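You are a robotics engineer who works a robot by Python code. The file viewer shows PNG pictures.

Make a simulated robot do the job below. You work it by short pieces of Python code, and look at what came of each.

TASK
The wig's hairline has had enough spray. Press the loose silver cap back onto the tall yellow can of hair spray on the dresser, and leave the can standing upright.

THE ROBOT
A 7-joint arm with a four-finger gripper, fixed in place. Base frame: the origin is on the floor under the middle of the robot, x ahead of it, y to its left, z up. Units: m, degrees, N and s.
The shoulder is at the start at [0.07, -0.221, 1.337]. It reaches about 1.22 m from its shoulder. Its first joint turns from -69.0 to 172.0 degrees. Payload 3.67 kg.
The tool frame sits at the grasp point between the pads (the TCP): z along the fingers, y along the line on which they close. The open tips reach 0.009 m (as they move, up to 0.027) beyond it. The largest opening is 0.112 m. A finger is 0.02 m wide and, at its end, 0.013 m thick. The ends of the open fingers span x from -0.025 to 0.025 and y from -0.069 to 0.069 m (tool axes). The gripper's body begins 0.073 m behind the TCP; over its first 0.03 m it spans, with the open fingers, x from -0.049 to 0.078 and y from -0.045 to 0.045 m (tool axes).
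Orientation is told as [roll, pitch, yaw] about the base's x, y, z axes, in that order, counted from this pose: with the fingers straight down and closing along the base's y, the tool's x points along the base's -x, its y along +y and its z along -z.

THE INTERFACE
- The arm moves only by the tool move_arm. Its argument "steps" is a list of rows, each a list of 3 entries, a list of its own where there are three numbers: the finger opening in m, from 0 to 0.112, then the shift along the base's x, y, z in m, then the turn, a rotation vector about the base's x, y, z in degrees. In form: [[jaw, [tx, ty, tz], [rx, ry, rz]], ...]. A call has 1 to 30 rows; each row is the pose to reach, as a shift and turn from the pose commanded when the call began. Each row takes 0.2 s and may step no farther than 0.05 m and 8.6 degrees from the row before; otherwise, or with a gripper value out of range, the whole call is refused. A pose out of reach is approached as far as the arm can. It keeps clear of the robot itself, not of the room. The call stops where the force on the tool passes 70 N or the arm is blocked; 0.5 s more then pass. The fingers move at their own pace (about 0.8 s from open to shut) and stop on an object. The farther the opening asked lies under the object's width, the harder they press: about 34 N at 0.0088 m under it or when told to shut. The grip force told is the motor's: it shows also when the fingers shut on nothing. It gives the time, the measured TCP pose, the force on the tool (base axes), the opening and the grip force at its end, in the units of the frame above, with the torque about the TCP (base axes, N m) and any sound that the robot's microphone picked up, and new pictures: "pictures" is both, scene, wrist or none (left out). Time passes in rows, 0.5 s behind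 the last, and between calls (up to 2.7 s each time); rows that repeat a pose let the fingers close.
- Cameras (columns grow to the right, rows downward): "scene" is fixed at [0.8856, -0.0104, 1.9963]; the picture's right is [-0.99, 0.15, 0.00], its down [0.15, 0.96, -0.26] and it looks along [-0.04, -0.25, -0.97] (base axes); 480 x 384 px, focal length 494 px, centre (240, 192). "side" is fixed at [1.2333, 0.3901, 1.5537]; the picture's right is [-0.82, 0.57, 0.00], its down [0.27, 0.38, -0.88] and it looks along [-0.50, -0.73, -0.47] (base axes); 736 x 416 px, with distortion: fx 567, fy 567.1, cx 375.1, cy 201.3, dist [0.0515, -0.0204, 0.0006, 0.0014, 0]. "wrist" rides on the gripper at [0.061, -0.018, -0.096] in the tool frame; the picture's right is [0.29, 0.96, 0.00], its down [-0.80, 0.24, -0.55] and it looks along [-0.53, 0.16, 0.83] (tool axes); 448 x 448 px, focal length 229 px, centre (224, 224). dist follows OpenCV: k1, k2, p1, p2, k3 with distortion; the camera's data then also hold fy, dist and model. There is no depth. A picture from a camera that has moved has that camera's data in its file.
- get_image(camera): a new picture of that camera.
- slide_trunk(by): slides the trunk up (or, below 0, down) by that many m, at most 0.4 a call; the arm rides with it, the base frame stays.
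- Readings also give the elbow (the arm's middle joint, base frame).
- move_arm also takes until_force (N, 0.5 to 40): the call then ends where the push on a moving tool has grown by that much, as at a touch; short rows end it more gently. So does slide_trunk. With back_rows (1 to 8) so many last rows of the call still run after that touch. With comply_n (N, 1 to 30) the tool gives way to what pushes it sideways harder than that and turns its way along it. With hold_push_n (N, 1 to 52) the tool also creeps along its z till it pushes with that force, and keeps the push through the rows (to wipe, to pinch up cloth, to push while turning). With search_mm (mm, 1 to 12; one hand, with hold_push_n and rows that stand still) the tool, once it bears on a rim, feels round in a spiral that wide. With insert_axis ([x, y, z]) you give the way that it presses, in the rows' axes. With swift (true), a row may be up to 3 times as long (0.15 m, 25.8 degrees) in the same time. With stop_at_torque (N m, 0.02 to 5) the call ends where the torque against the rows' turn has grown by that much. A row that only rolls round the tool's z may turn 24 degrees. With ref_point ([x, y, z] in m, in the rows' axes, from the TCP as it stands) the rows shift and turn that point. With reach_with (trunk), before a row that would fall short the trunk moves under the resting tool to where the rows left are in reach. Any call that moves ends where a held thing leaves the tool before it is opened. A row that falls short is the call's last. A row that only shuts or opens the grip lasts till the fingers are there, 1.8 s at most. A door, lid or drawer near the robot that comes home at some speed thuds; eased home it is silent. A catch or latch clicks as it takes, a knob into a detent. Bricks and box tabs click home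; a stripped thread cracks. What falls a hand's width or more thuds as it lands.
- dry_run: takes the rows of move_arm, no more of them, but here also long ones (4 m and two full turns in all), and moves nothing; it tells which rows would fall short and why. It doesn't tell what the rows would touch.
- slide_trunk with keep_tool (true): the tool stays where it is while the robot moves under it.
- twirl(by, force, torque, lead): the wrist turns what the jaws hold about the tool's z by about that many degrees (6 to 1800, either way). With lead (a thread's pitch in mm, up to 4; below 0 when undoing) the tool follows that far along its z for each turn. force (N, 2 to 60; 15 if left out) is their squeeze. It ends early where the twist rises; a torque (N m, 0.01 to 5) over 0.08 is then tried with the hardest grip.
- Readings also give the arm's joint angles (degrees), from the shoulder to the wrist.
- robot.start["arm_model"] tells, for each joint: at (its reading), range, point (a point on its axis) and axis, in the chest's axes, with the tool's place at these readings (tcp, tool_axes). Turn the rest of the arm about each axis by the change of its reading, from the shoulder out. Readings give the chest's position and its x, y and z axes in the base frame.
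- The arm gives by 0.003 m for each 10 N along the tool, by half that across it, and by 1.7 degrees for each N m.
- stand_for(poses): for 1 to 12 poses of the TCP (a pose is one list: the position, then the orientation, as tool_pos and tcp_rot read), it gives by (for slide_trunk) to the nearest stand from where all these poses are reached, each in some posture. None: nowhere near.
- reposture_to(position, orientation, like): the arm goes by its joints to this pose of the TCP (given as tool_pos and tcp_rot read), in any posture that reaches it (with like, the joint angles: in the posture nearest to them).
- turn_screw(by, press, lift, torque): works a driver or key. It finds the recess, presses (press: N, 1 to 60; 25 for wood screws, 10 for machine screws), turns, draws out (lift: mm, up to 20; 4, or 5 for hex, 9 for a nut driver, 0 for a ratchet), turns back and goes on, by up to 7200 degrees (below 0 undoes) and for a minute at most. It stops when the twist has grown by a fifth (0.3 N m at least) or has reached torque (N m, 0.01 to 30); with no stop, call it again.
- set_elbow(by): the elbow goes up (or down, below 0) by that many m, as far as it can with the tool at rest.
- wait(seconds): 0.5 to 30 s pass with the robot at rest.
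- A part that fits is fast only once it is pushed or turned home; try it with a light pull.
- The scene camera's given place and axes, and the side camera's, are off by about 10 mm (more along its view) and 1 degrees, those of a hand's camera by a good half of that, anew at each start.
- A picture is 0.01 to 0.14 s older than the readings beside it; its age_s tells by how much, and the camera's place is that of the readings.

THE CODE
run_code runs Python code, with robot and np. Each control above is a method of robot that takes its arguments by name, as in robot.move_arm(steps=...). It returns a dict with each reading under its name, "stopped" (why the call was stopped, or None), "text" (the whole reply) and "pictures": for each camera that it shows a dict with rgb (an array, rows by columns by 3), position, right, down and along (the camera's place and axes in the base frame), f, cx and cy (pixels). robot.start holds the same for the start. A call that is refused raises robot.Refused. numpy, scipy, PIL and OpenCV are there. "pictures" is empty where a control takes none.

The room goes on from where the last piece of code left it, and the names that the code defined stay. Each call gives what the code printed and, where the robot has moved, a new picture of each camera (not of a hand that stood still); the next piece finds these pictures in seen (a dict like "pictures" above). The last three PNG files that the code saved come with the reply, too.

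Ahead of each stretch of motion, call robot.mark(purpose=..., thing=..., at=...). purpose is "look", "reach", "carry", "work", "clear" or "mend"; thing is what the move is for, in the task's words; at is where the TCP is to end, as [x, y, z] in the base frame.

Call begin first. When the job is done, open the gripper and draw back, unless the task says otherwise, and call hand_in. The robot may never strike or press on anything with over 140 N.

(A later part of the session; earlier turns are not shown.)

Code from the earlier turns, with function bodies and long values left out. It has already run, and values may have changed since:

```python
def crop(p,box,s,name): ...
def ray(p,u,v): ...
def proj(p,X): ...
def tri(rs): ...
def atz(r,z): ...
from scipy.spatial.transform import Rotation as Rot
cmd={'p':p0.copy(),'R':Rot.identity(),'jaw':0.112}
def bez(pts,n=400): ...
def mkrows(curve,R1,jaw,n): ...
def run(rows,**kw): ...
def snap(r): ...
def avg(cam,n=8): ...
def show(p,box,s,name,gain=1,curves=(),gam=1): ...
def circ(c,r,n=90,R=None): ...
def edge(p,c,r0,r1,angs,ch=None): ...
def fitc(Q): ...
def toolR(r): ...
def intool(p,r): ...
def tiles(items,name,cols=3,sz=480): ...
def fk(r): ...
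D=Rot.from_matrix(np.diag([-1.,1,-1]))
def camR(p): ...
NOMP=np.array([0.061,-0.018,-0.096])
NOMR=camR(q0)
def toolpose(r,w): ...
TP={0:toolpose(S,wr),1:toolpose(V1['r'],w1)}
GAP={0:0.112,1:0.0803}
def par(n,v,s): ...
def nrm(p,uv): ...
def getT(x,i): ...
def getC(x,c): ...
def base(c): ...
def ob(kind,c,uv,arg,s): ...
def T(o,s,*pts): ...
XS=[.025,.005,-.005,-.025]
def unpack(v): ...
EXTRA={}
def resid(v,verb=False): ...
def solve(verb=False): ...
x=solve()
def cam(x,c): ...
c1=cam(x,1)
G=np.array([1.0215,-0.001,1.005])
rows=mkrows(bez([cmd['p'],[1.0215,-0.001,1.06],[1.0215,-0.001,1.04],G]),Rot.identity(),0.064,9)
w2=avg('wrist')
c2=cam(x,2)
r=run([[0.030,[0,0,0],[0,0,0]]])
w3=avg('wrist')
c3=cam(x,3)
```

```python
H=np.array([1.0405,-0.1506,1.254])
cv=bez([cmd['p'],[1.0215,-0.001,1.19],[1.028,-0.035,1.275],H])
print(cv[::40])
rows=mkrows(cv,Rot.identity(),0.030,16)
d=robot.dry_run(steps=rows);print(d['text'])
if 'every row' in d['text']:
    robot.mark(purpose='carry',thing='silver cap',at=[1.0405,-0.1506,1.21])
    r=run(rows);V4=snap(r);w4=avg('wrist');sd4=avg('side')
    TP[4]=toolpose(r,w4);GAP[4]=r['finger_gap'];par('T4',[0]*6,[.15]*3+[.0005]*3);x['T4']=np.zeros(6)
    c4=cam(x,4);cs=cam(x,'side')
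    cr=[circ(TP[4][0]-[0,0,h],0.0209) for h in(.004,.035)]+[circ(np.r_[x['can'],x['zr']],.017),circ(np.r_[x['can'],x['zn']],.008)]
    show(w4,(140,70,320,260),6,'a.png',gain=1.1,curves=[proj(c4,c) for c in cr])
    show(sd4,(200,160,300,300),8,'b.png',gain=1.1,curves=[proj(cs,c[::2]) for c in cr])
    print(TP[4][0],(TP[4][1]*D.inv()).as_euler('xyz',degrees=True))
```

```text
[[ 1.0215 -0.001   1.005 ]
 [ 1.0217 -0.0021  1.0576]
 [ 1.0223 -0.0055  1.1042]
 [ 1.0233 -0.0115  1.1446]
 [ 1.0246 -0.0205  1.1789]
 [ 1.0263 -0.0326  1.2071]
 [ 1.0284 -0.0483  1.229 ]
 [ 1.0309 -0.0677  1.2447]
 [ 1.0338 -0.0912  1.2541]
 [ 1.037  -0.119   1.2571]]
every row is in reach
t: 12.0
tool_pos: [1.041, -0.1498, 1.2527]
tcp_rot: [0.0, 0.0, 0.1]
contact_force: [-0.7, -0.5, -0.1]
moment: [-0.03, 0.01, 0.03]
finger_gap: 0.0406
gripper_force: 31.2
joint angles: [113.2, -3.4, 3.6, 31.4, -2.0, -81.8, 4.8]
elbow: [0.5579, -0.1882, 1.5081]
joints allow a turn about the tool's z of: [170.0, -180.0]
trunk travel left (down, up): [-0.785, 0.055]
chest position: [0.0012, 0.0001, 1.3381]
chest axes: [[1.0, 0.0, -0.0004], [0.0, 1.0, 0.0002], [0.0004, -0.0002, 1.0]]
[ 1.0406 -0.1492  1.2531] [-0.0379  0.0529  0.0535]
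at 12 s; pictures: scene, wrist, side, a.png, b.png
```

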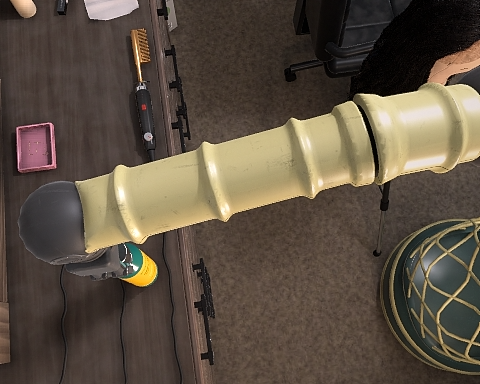

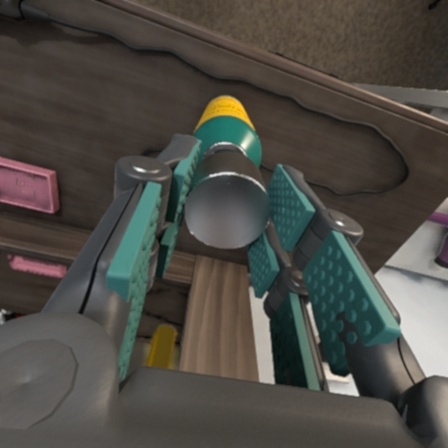

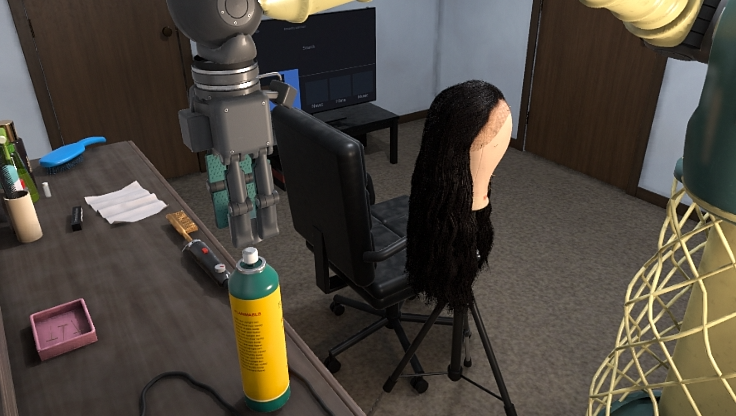

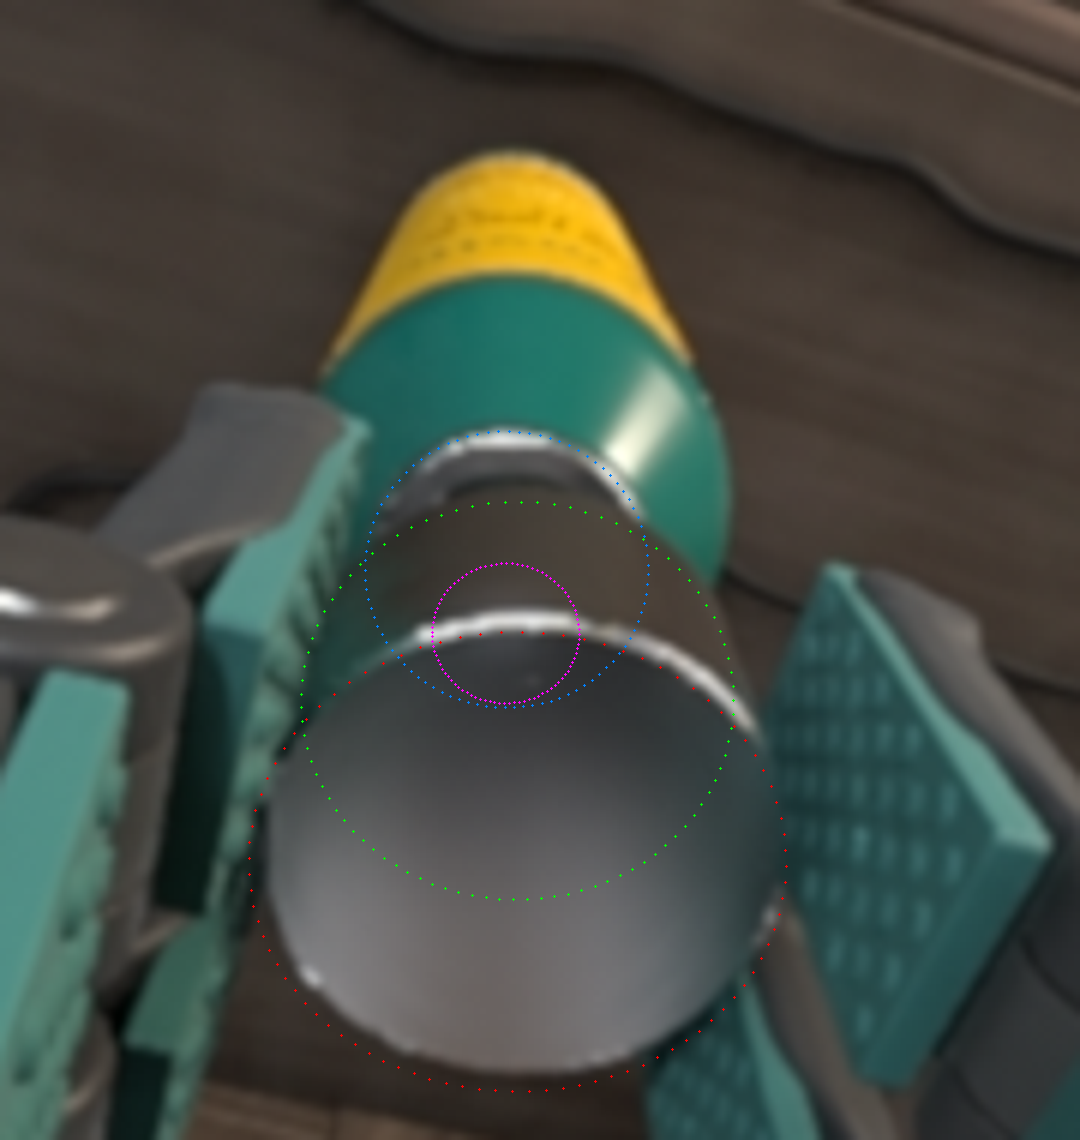

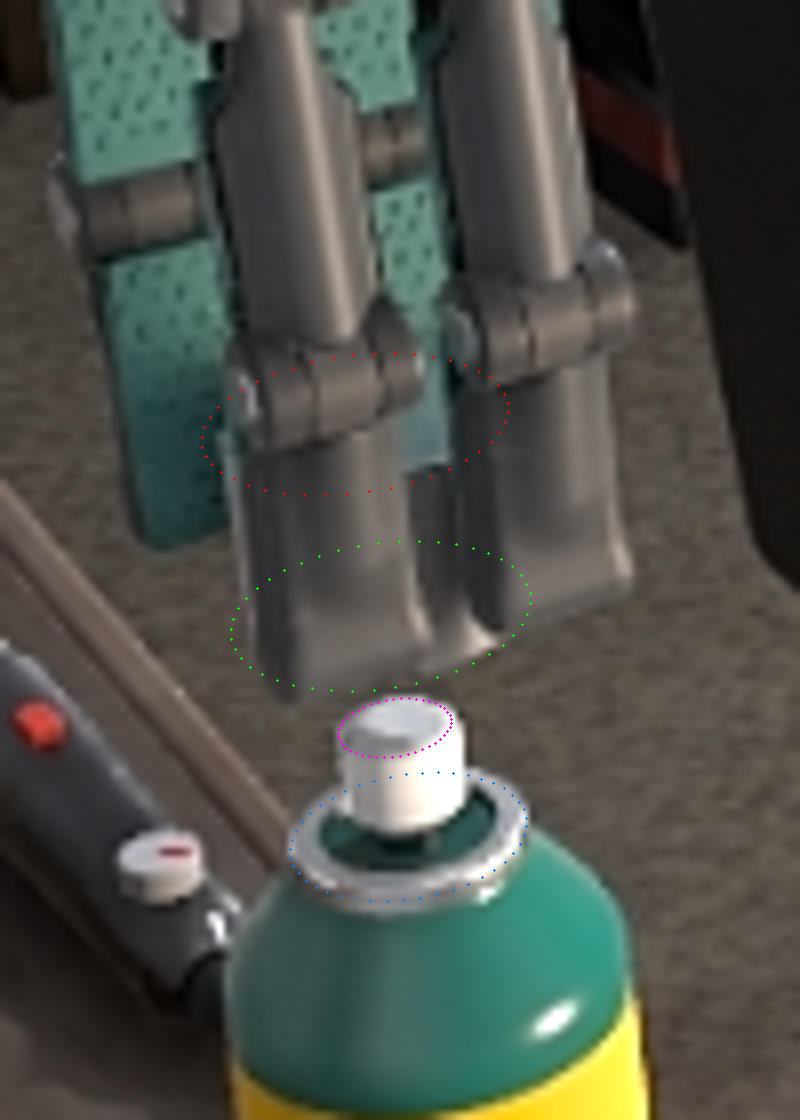

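```python
def Z(o,s,*pts): return [(o[0]+u/s,o[1]+v/s) for u,v in pts]
E2=edge(w2,(227.5,210.5),33,50,np.linspace(0,2*np.pi,24,endpoint=False))
ob('capc',2,E2,None,.8)
par('tip2',.024,.005);par('tip4',.0265,.001);par('zu',1.14,1);par('rr',.017,1);par('held',[0,0,.004],1);par('ch',.031,.005);par('rb',.021,.001)
ob('pad',2,Z((120,140),6,(1082,190),(982,393),(940,479),(859,633)),(2,XS,1,0,0),1.2)
ob('pad',2,Z((120,140),6,(303,205),(280,300)),(2,XS[1:3],-1,0,0),1.2)
ob('pad',4,Z((140,70),6,(828,563)),(4,XS[:1],1,0,0),1.2)
ob('pad',4,Z((140,70),6,(374,425)),(4,XS[:1],-1,0,0),1.2)
ob('pad','side',Z((200,160),8,(147,552)),(4,[-.025],-1,0,0),.7)
ob('pad','side',Z((200,160),8,(108,266)),(4,[-.025],-1,1,0),.7)
ob('pad','side',Z((200,160),8,(295,698),(428,668),(505,640),(634,596)),(4,XS[::-1],1,0,.012),1.)
ob('sil',4,Z((140,70),6,(330,360),(370,278),(405,212),(690,352),(652,280),(615,208)),None,.7)
ob('canc',4,Z((140,70),6,(365,335),(420,293),(510,273),(600,290),(665,340)),'zu',.7)
ob('canc',4,Z((140,70),6,(440,180),(512,152),(590,180)),'zl',1)
ob('canc','side',Z((200,230),5,(170,338),(235,349),(300,343),(360,315)),'zu',.7)
ob('canc',4,Z((140,70),6,(385,510),(420,462),(505,430),(590,456),(638,508)),('zr','rr'),.8)
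ob('canc','side',Z((200,160),8,(290,850),(530,822),(320,808),(490,778)),('zr','rr'),.6)
ob('canc','scene',Z((90,225),7,(148,237),(298,237),(223,163),(223,311)),('zr','rr'),.6)
def heldf(x,p,d,arg):
    i,b=arg;tp,tR=getT(x,i);p=tR.inv().apply(p-tp);d=tR.inv().apply(d)
    cc=x['held']+[0,0,b*x['ch'][0]];t=(cc[2]-p[2])/d[:,2]
    return (np.linalg.norm(p+d*t[:,None]-cc,axis=1)-(x['rb'] if b else x['capr'])[0])/t
EXTRA['held']=heldf
E4=edge(w4,(227,210.5),33,48,np.radians([50,70,90,110,130,150,170,250,270,290,310,325]))
ob('held',4,E4,(4,0),.7)
ob('held',4,Z((140,70),6,(450,495),(520,483),(590,495),(660,535),(715,600)),(4,1),1)
ob('held','side',Z((200,160),8,(440,670),(480,652)),(4,1),1)
ob('held','side',Z((200,160),8,(415,473),(445,466)),(4,0),1.5)
x=solve()
tp,tR=getT(x,4);cb=tp+tR.apply(x['held']+[0,0,x['ch'][0]]);print('cap mouth',cb,'can',x['can'],'shift',x['can']-cb[:2])
c4=cam(x,4);cs=cam(x,'side')
cr=[circ(tp+tR.apply(x['held']),x['capr'][0]),circ(cb,x['rb'][0]),circ(np.r_[x['can'],x['zr']],x['rr'][0]),circ(np.r_[x['can'],x['zu']],x['canr'][0])]
show(w4,(140,70,320,260),6,'a.png',gain=1.1,curves=[proj(c4,c) for c in cr]+[E4])
```

```text
wrist [ 0.1633 -0.2934 -0.1683 -0.0009  0.0007  0.0112] +- [0.1327 0.1337 0.1158 0.0003 0.0005 0.0007]
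scene [ 0.4983  0.8986 -0.0835  0.0062 -0.0037  0.0054] +- [0.136  0.1467 0.0975 0.0023 0.0021 0.0016]
side [ 0.7554 -0.6626  0.5133  0.0042  0.0094 -0.0027] +- [0.1314 0.1278 0.1022 0.0018 0.002  0.0016]
T0 [ 0.0683 -0.0759  0.0006  0.0001  0.0001  0.0002] +- [0.126  0.1249 0.1139 0.0005 0.0005 0.0005]
T1 [ 0.2255  0.1002  0.0529  0.      0.0004 -0.0007] +- [0.1677 0.1507 0.139  0.0004 0.0004 0.0005]
tip0 [0.0085] +- [0.0008]
tip1 [0.0206] +- [0.0008]
L [0.0452] +- [0.0004]
dy [0.0005] +- [0.0002]
Cb [ 1.2032 -0.4006  0.9716] +- [0.0012 0.0015 0.0019]
cap [ 1.0212 -0.      1.0005] +- [0.0006 0.0004 0.001 ]
capr [0.0206] +- [0.0002]
can [ 1.0406 -0.1497] +- [0.0004 0.0005]
canr [0.0299] +- [0.0003]
zn [1.198] +- [0.0012]
zr [1.1793] +- [0.0009]
zt [0.9724] +- [0.0014]
zl [0.9923] +- [0.0012]
T2 [ 0.0134  0.0062  0.0007  0.0001 -0.0003  0.0003] +- [0.1486 0.1483 0.15   0.0004 0.0004 0.0005]
T3 [-0. -0.  0.  0. -0.  0.] +- [0.15   0.15   0.15   0.0005 0.0005 0.0005]
T4 [ 0.1021 -0.0886 -0.0058 -0.0002 -0.0001  0.0001] +- [0.1325 0.1347 0.148  0.0004 0.0004 0.0005]
tip2 [0.0244] +- [0.0009]
tip4 [0.0266] +- [0.0008]
zu [1.1505] +- [0.001]
rr [0.0173] +- [0.0002]
held [0.0017 0.0001 0.0042] +- [0.0004 0.0002 0.0009]
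ch [0.0309] +- [0.0009]
rb [0.0206] +- [0.0004]
cap mouth [ 1.0387 -0.1492  1.2182] can [ 1.0406 -0.1497] shift [ 0.0019 -0.0005]
at 12 s; pictures: a.png
```

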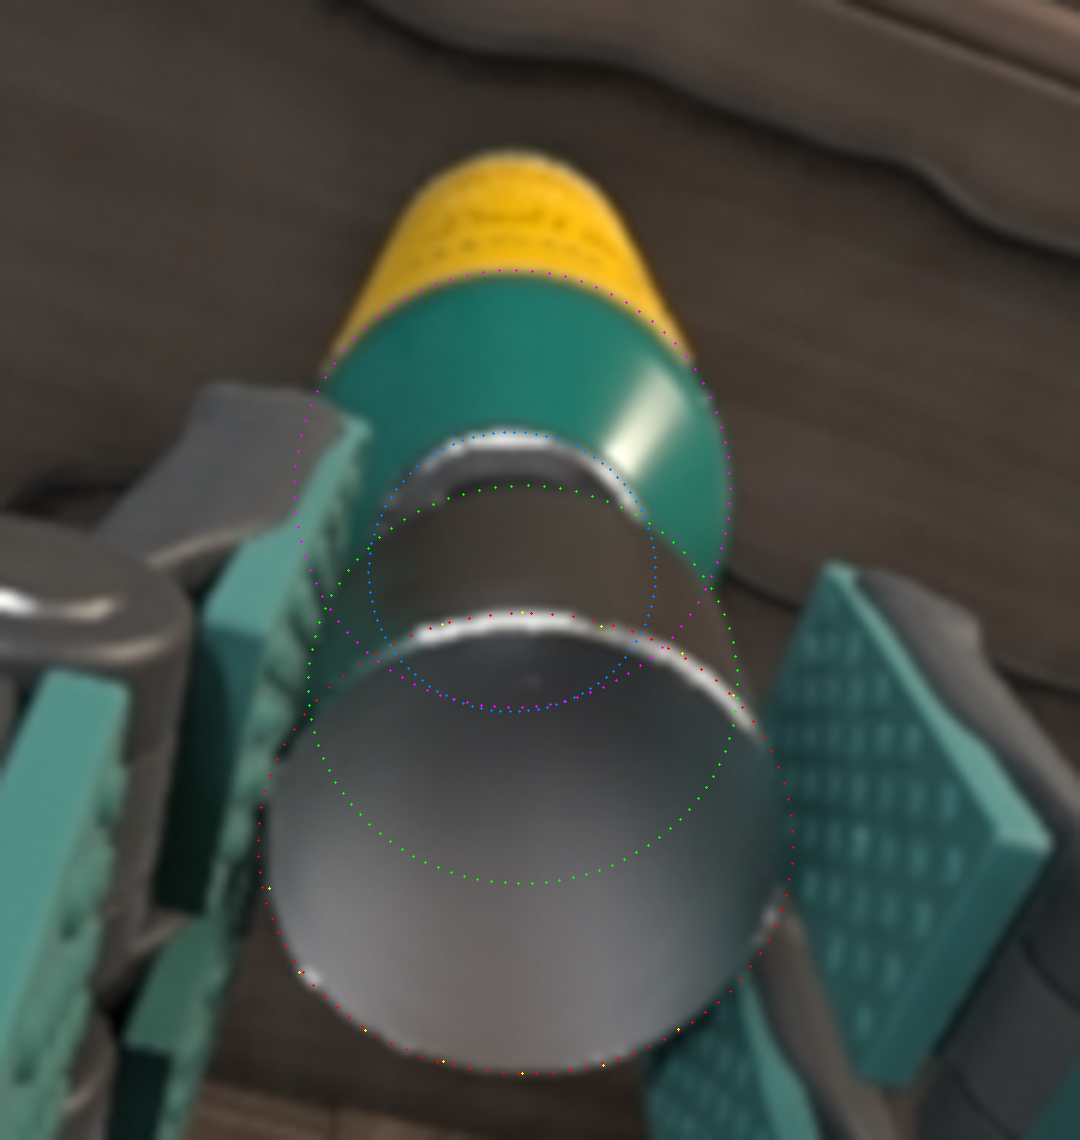

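```python
dz=[.003,.008,.013,.018,.023,.028,.032,.035,.037,.0385,.040,.0415,.043,.0445,.046,.0475]
rows=[[0.030,[0.0018*min(1,(i+1)/3),-0.0005*min(1,(i+1)/3),-z],[0,0,0]] for i,z in enumerate(dz)]
robot.mark(purpose='carry',thing='silver cap',at=[1.0423,-0.150,1.21])
r=run(rows,until_force=5);V5=snap(r);w5=avg('wrist');sd5=avg('side')
def check(r,w,s):
    tp,tR=toolpose(r,w);e=x['wrist'];p,R=tp+tR.apply(NOMP),tR*NOMR
    p,R=p+R.apply(e[3:]),R*Rot.from_rotvec(e[:3],degrees=True);M=R.as_matrix()
    c={k:v for k,v in w.items() if k!='rgb'};c.update(position=p,right=M[:,0],down=M[:,1],along=M[:,2])
    cb=tp+tR.apply(x['held']+[0,0,x['ch'][0]]);print('tcp',tp,'mouth',cb)
    cr=[circ(tp+tR.apply(x['held']),x['capr'][0],45),circ(cb,x['rb'][0],45),circ(np.r_[x['can'],x['zr']],x['rr'][0],45),circ(np.r_[x['can'],x['zu']],x['canr'][0],45)]
    show(w,(140,80,320,260),6,'a.png',gain=1.1,curves=[proj(c,q) for q in cr])
    show(s,(205,200,305,320),8,'b.png',gain=1.1,curves=[proj(cs,q) for q in cr])
check(r,w5,sd5)
```

```text
t: 15.6
tool_pos: [1.0418, -0.1512, 1.2123]
tcp_rot: [-0.1, 0.0, 0.1]
contact_force: [-0.4, -0.6, 1.2]
moment: [-0.01, 0.03, 0.02]
finger_gap: 0.0406
gripper_force: 30.6
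joint angles: [111.4, -3.4, 3.4, 32.8, -2.1, -78.7, 4.8]
elbow: [0.5648, -0.1894, 1.4922]
joints allow a turn about the tool's z of: [180.0, -180.0]
trunk travel left (down, up): [-0.786, 0.054]
chest position: [0.0007, 0.0001, 1.3381]
chest axes: [[1.0, 0.0, 0.0], [0.0, 1.0, 0.0002], [0.0, -0.0002, 1.0]]
stopped in row 15: the force on the tool changed by as much as was asked; the commanded pose now lies on the row's line, as far along as the tool got
tcp [ 1.0425 -0.1508  1.2127] mouth [ 1.0407 -0.1507  1.1777]
at 16 s; pictures: scene, wrist, side, a.png, b.png
```

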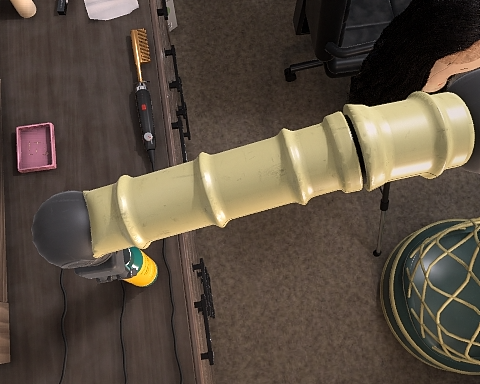

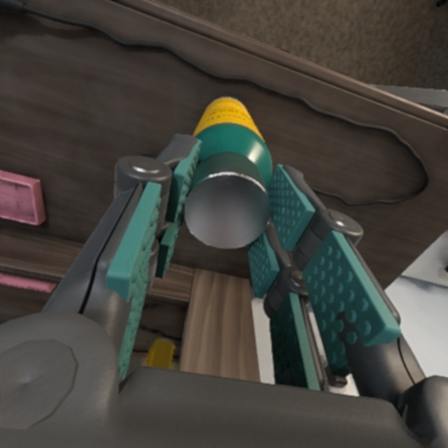

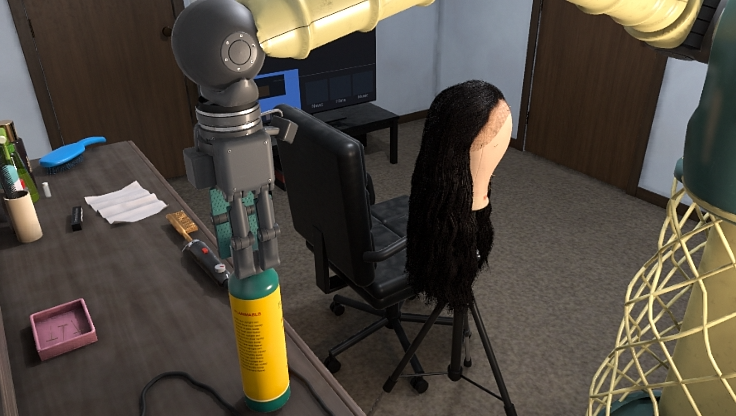

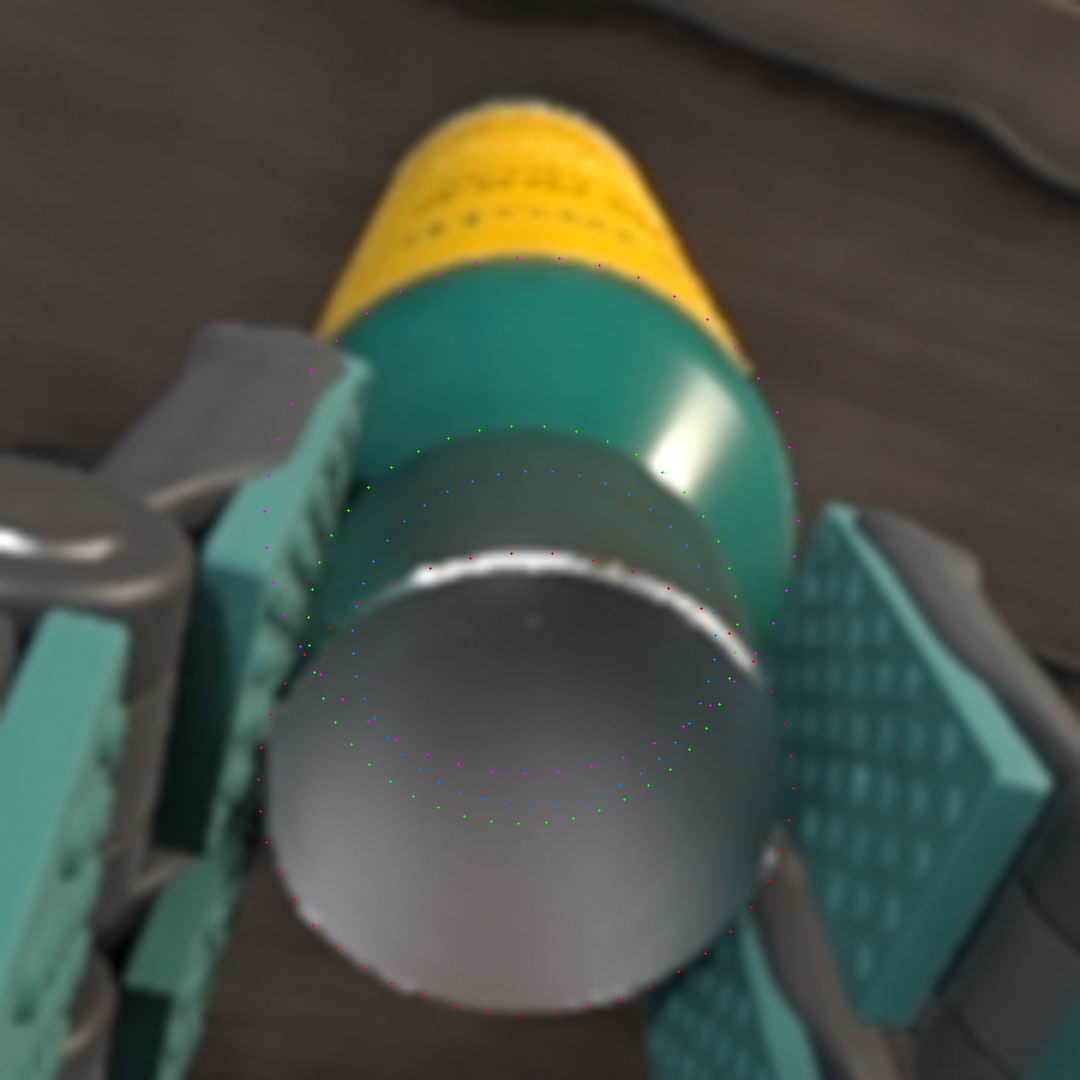

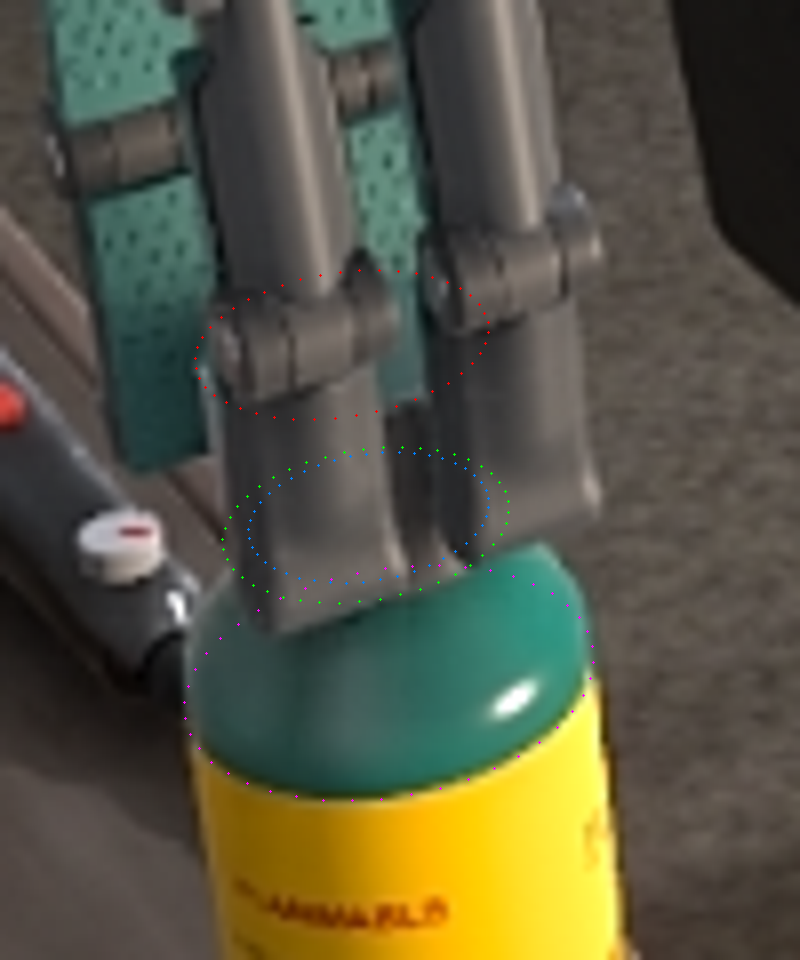

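```python
robot.mark(purpose='work',thing='silver cap on the hair spray can',at=[1.0423,-0.1503,1.208])
r=run([[0.030,[0,0.0005,0],[0,0,0]]]*8,hold_push_n=25);V6=snap(r);w6=avg('wrist');sd6=avg('side');check(r,w6,sd6)
```

```text
t: 17.4
tool_pos: [1.0422, -0.1493, 1.212]
tcp_rot: [-0.4, -0.3, 0.0]
contact_force: [-1.0, -1.5, 24.4]
mean force: [-0.09, -0.61, 21.64]
moment: [-0.13, 0.22, 0.02]
finger_gap: 0.0406
gripper_force: 31.1
joint angles: [111.0, -3.5, 3.3, 32.4, -2.2, -78.6, 4.8]
elbow: [0.5657, -0.188, 1.4913]
joints allow a turn about the tool's z of: [180.0, -190.0]
trunk travel left (down, up): [-0.786, 0.054]
chest position: [-0.002, 0.0001, 1.3373]
chest axes: [[1.0, 0.0, 0.0019], [0.0, 1.0, 0.0], [-0.0019, 0.0, 1.0]]
heard: snap
tcp [ 1.0423 -0.1506  1.2116] mouth [ 1.0407 -0.1507  1.1766]
at 17 s; pictures: scene, wrist, side, a.png, b.png
```

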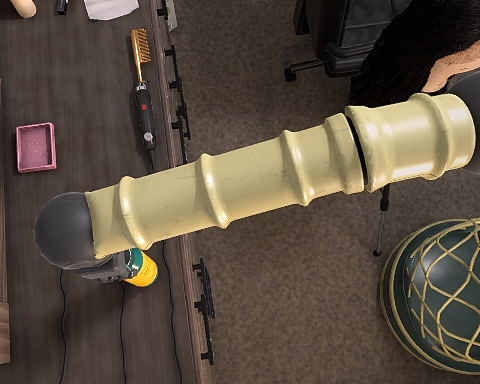

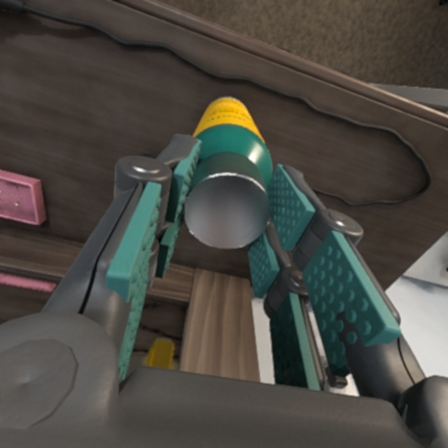

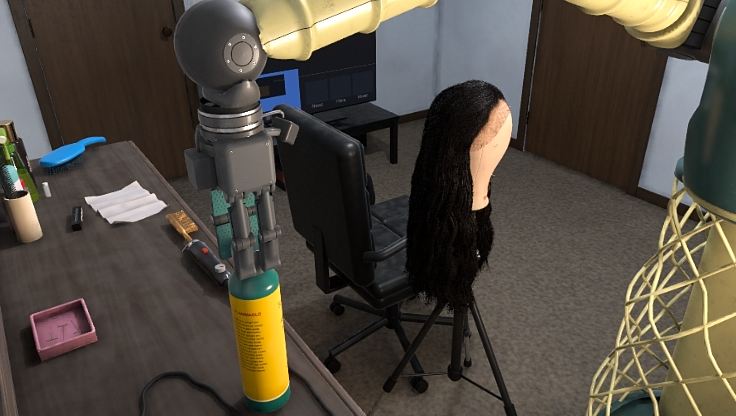

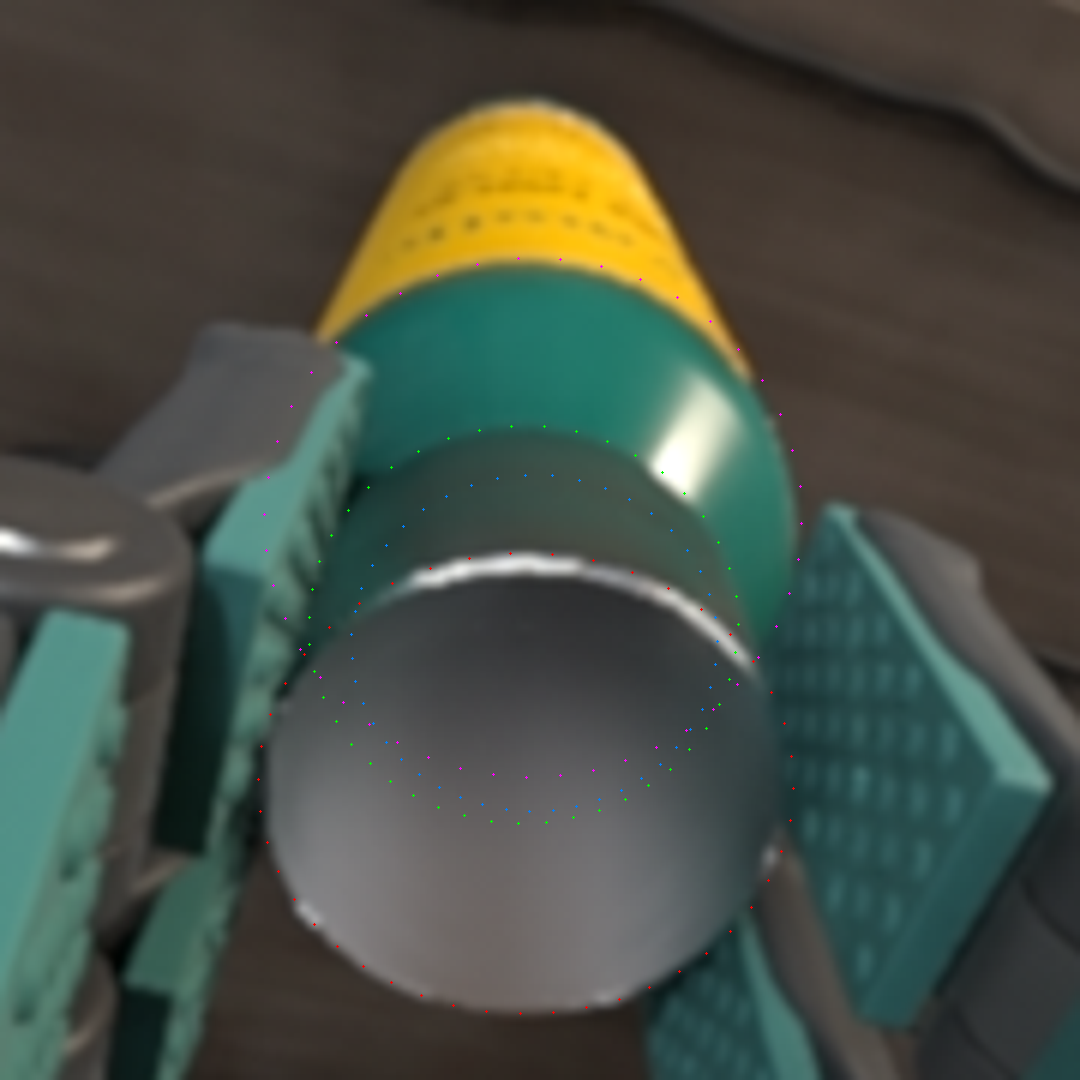

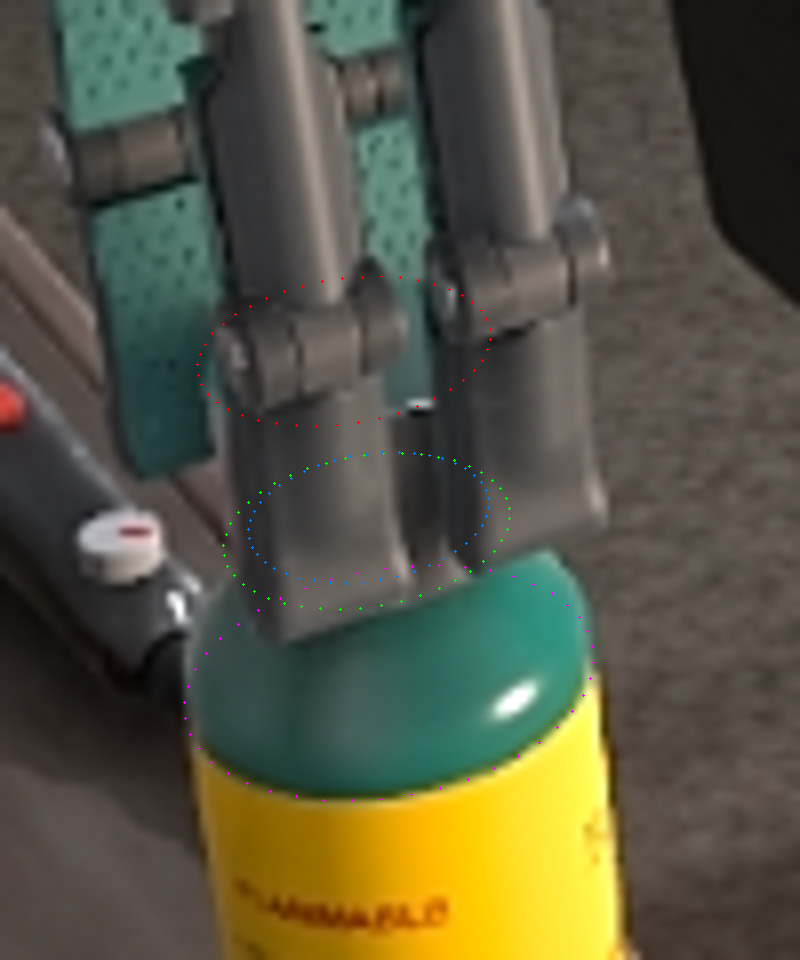

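```python
robot.mark(purpose='work',thing='silver cap on the hair spray can (light check pull)',at=[1.0423,-0.1503,1.215])
r=run([[0.030,[0,0,z],[0,0,0]] for z in(.003,.007,.010,.012,.012,.012,.012)]);V7=snap(r);w7=avg('wrist');sd7=avg('side');check(r,w7,sd7)
tiles([(sd4,266,390,24,1.5),(sd7,266,390,24,1.5),(sd4,255,290,30,1.2),(sd7,255,290,30,1.2)],'c.png',cols=2)
```

```text
t: 18.8
tool_pos: [1.0427, -0.1497, 1.212]
tcp_rot: [-0.2, 0.1, 0.0]
contact_force: [-0.8, 1.2, 3.9]
mean force: [-0.8, 0.23, 4.57]
moment: [-0.08, 0.0, -0.02]
finger_gap: 0.0406
gripper_force: 31.3
joint angles: [111.3, -3.5, 3.3, 32.8, -2.1, -78.6, 4.8]
elbow: [0.5664, -0.1877, 1.4926]
joints allow a turn about the tool's z of: [180.0, -180.0]
trunk travel left (down, up): [-0.786, 0.054]
chest position: [-0.0005, -0.0002, 1.3375]
chest axes: [[1.0, -0.0001, 0.0002], [0.0001, 1.0, 0.0001], [-0.0002, -0.0001, 1.0]]
tcp [ 1.0431 -0.1504  1.2122] mouth [ 1.0413 -0.1505  1.1771]
at 19 s; pictures: scene, wrist, side, a.png, b.png, c.png
```

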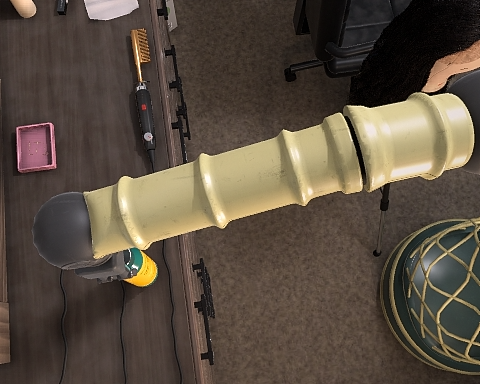

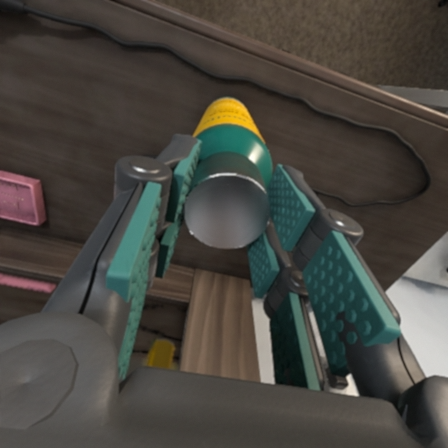

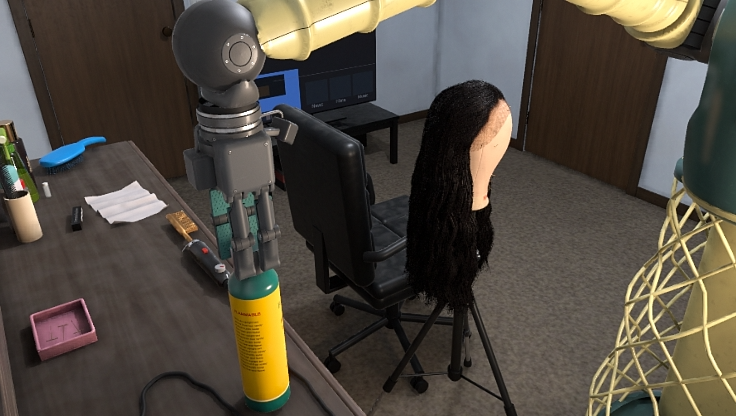

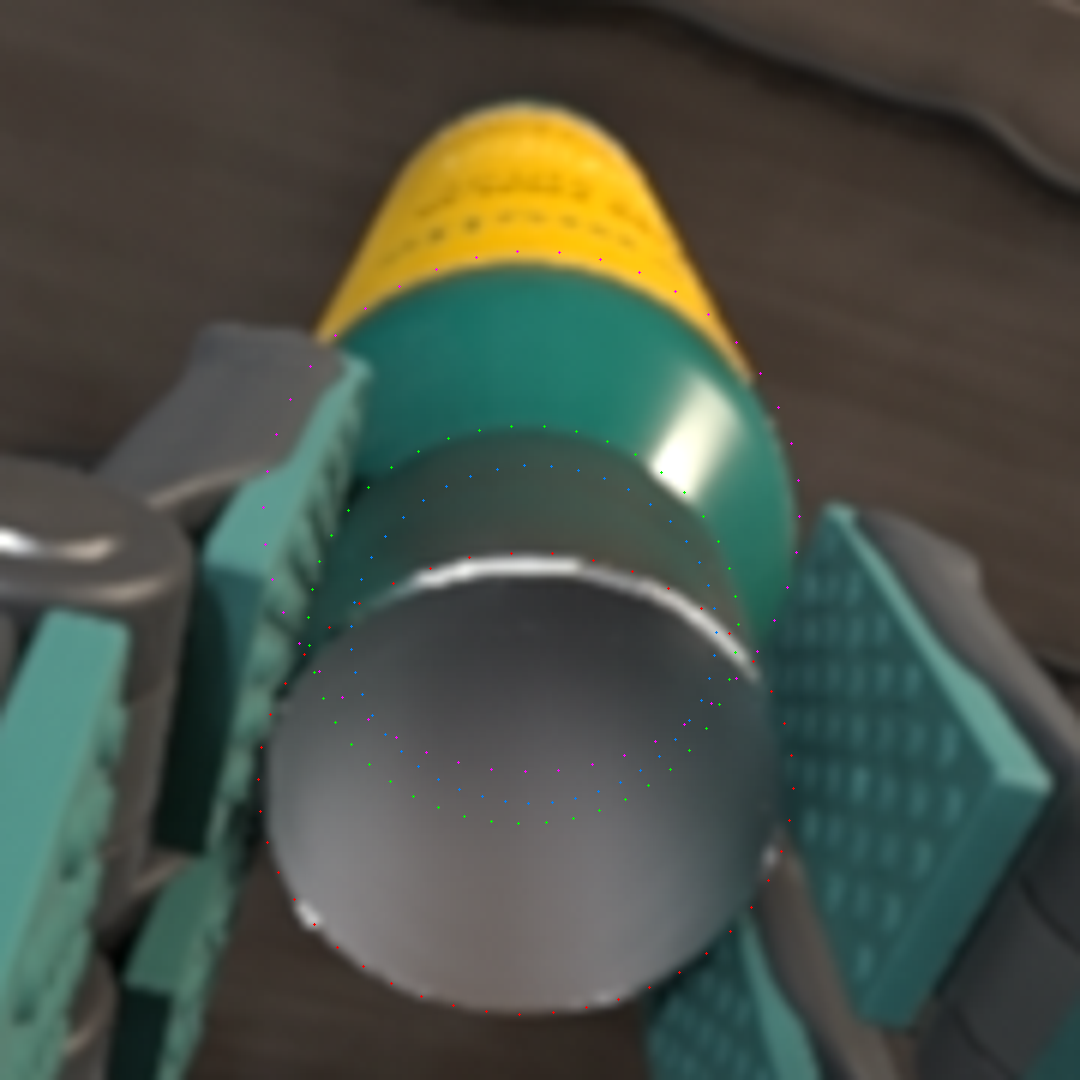

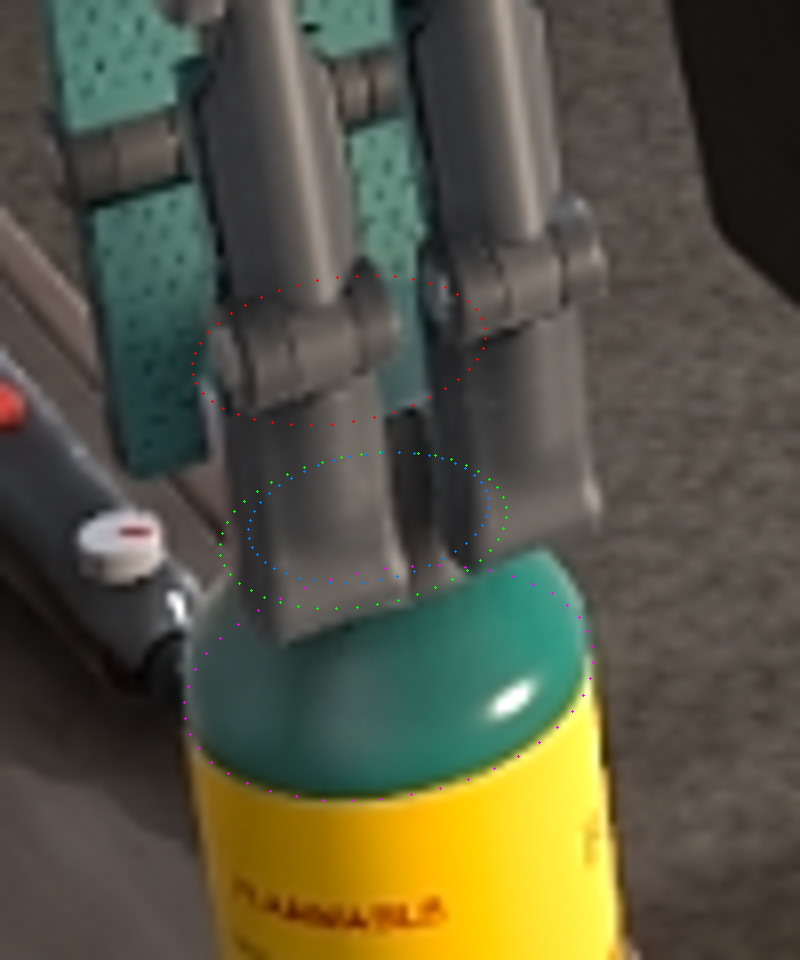

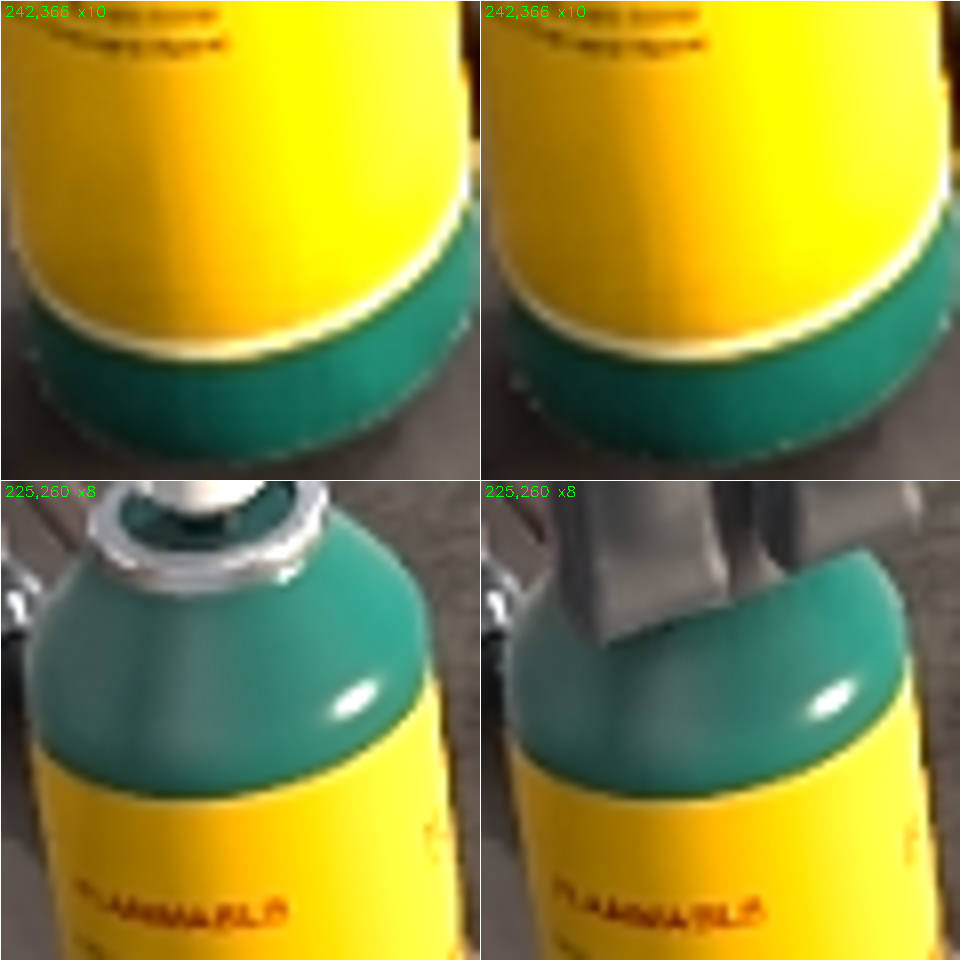

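```python
r=run([[0.030,[0,0,z],[0,0,0]] for z in(.003,.006,.0075,.0075,.0075,.0075)]);V8=snap(r);w8=avg('wrist');sd8=avg('side');check(r,w8,sd8)
tiles([(sd7,266,390,24,1.5),(sd8,266,390,24,1.5),(sd7,255,290,30,1.2),(sd8,255,290,30,1.2)],'c.png',cols=2)
```

```text
t: 20.4
tool_pos: [1.0443, -0.1505, 1.2146]
tcp_rot: [-0.1, 0.0, 0.1]
contact_force: [0.6, 0.1, -2.9]
mean force: [0.1, 0.33, -3.04]
moment: [0.0, -0.06, -0.03]
finger_gap: 0.0406
gripper_force: 31.2
joint angles: [111.5, -3.4, 3.4, 32.5, -2.0, -79.0, 4.8]
elbow: [0.5634, -0.1876, 1.4959]
joints allow a turn about the tool's z of: [180.0, -180.0]
trunk travel left (down, up): [-0.786, 0.054]
chest position: [0.0001, -0.0005, 1.3387]
chest axes: [[1.0, 0.0, -0.0006], [0.0, 1.0, 0.0002], [0.0006, -0.0002, 1.0]]
tcp [ 1.0442 -0.1508  1.215 ] mouth [ 1.0424 -0.1507  1.18  ]
at 20 s; pictures: scene, wrist, side, a.png, b.png, c.png
```

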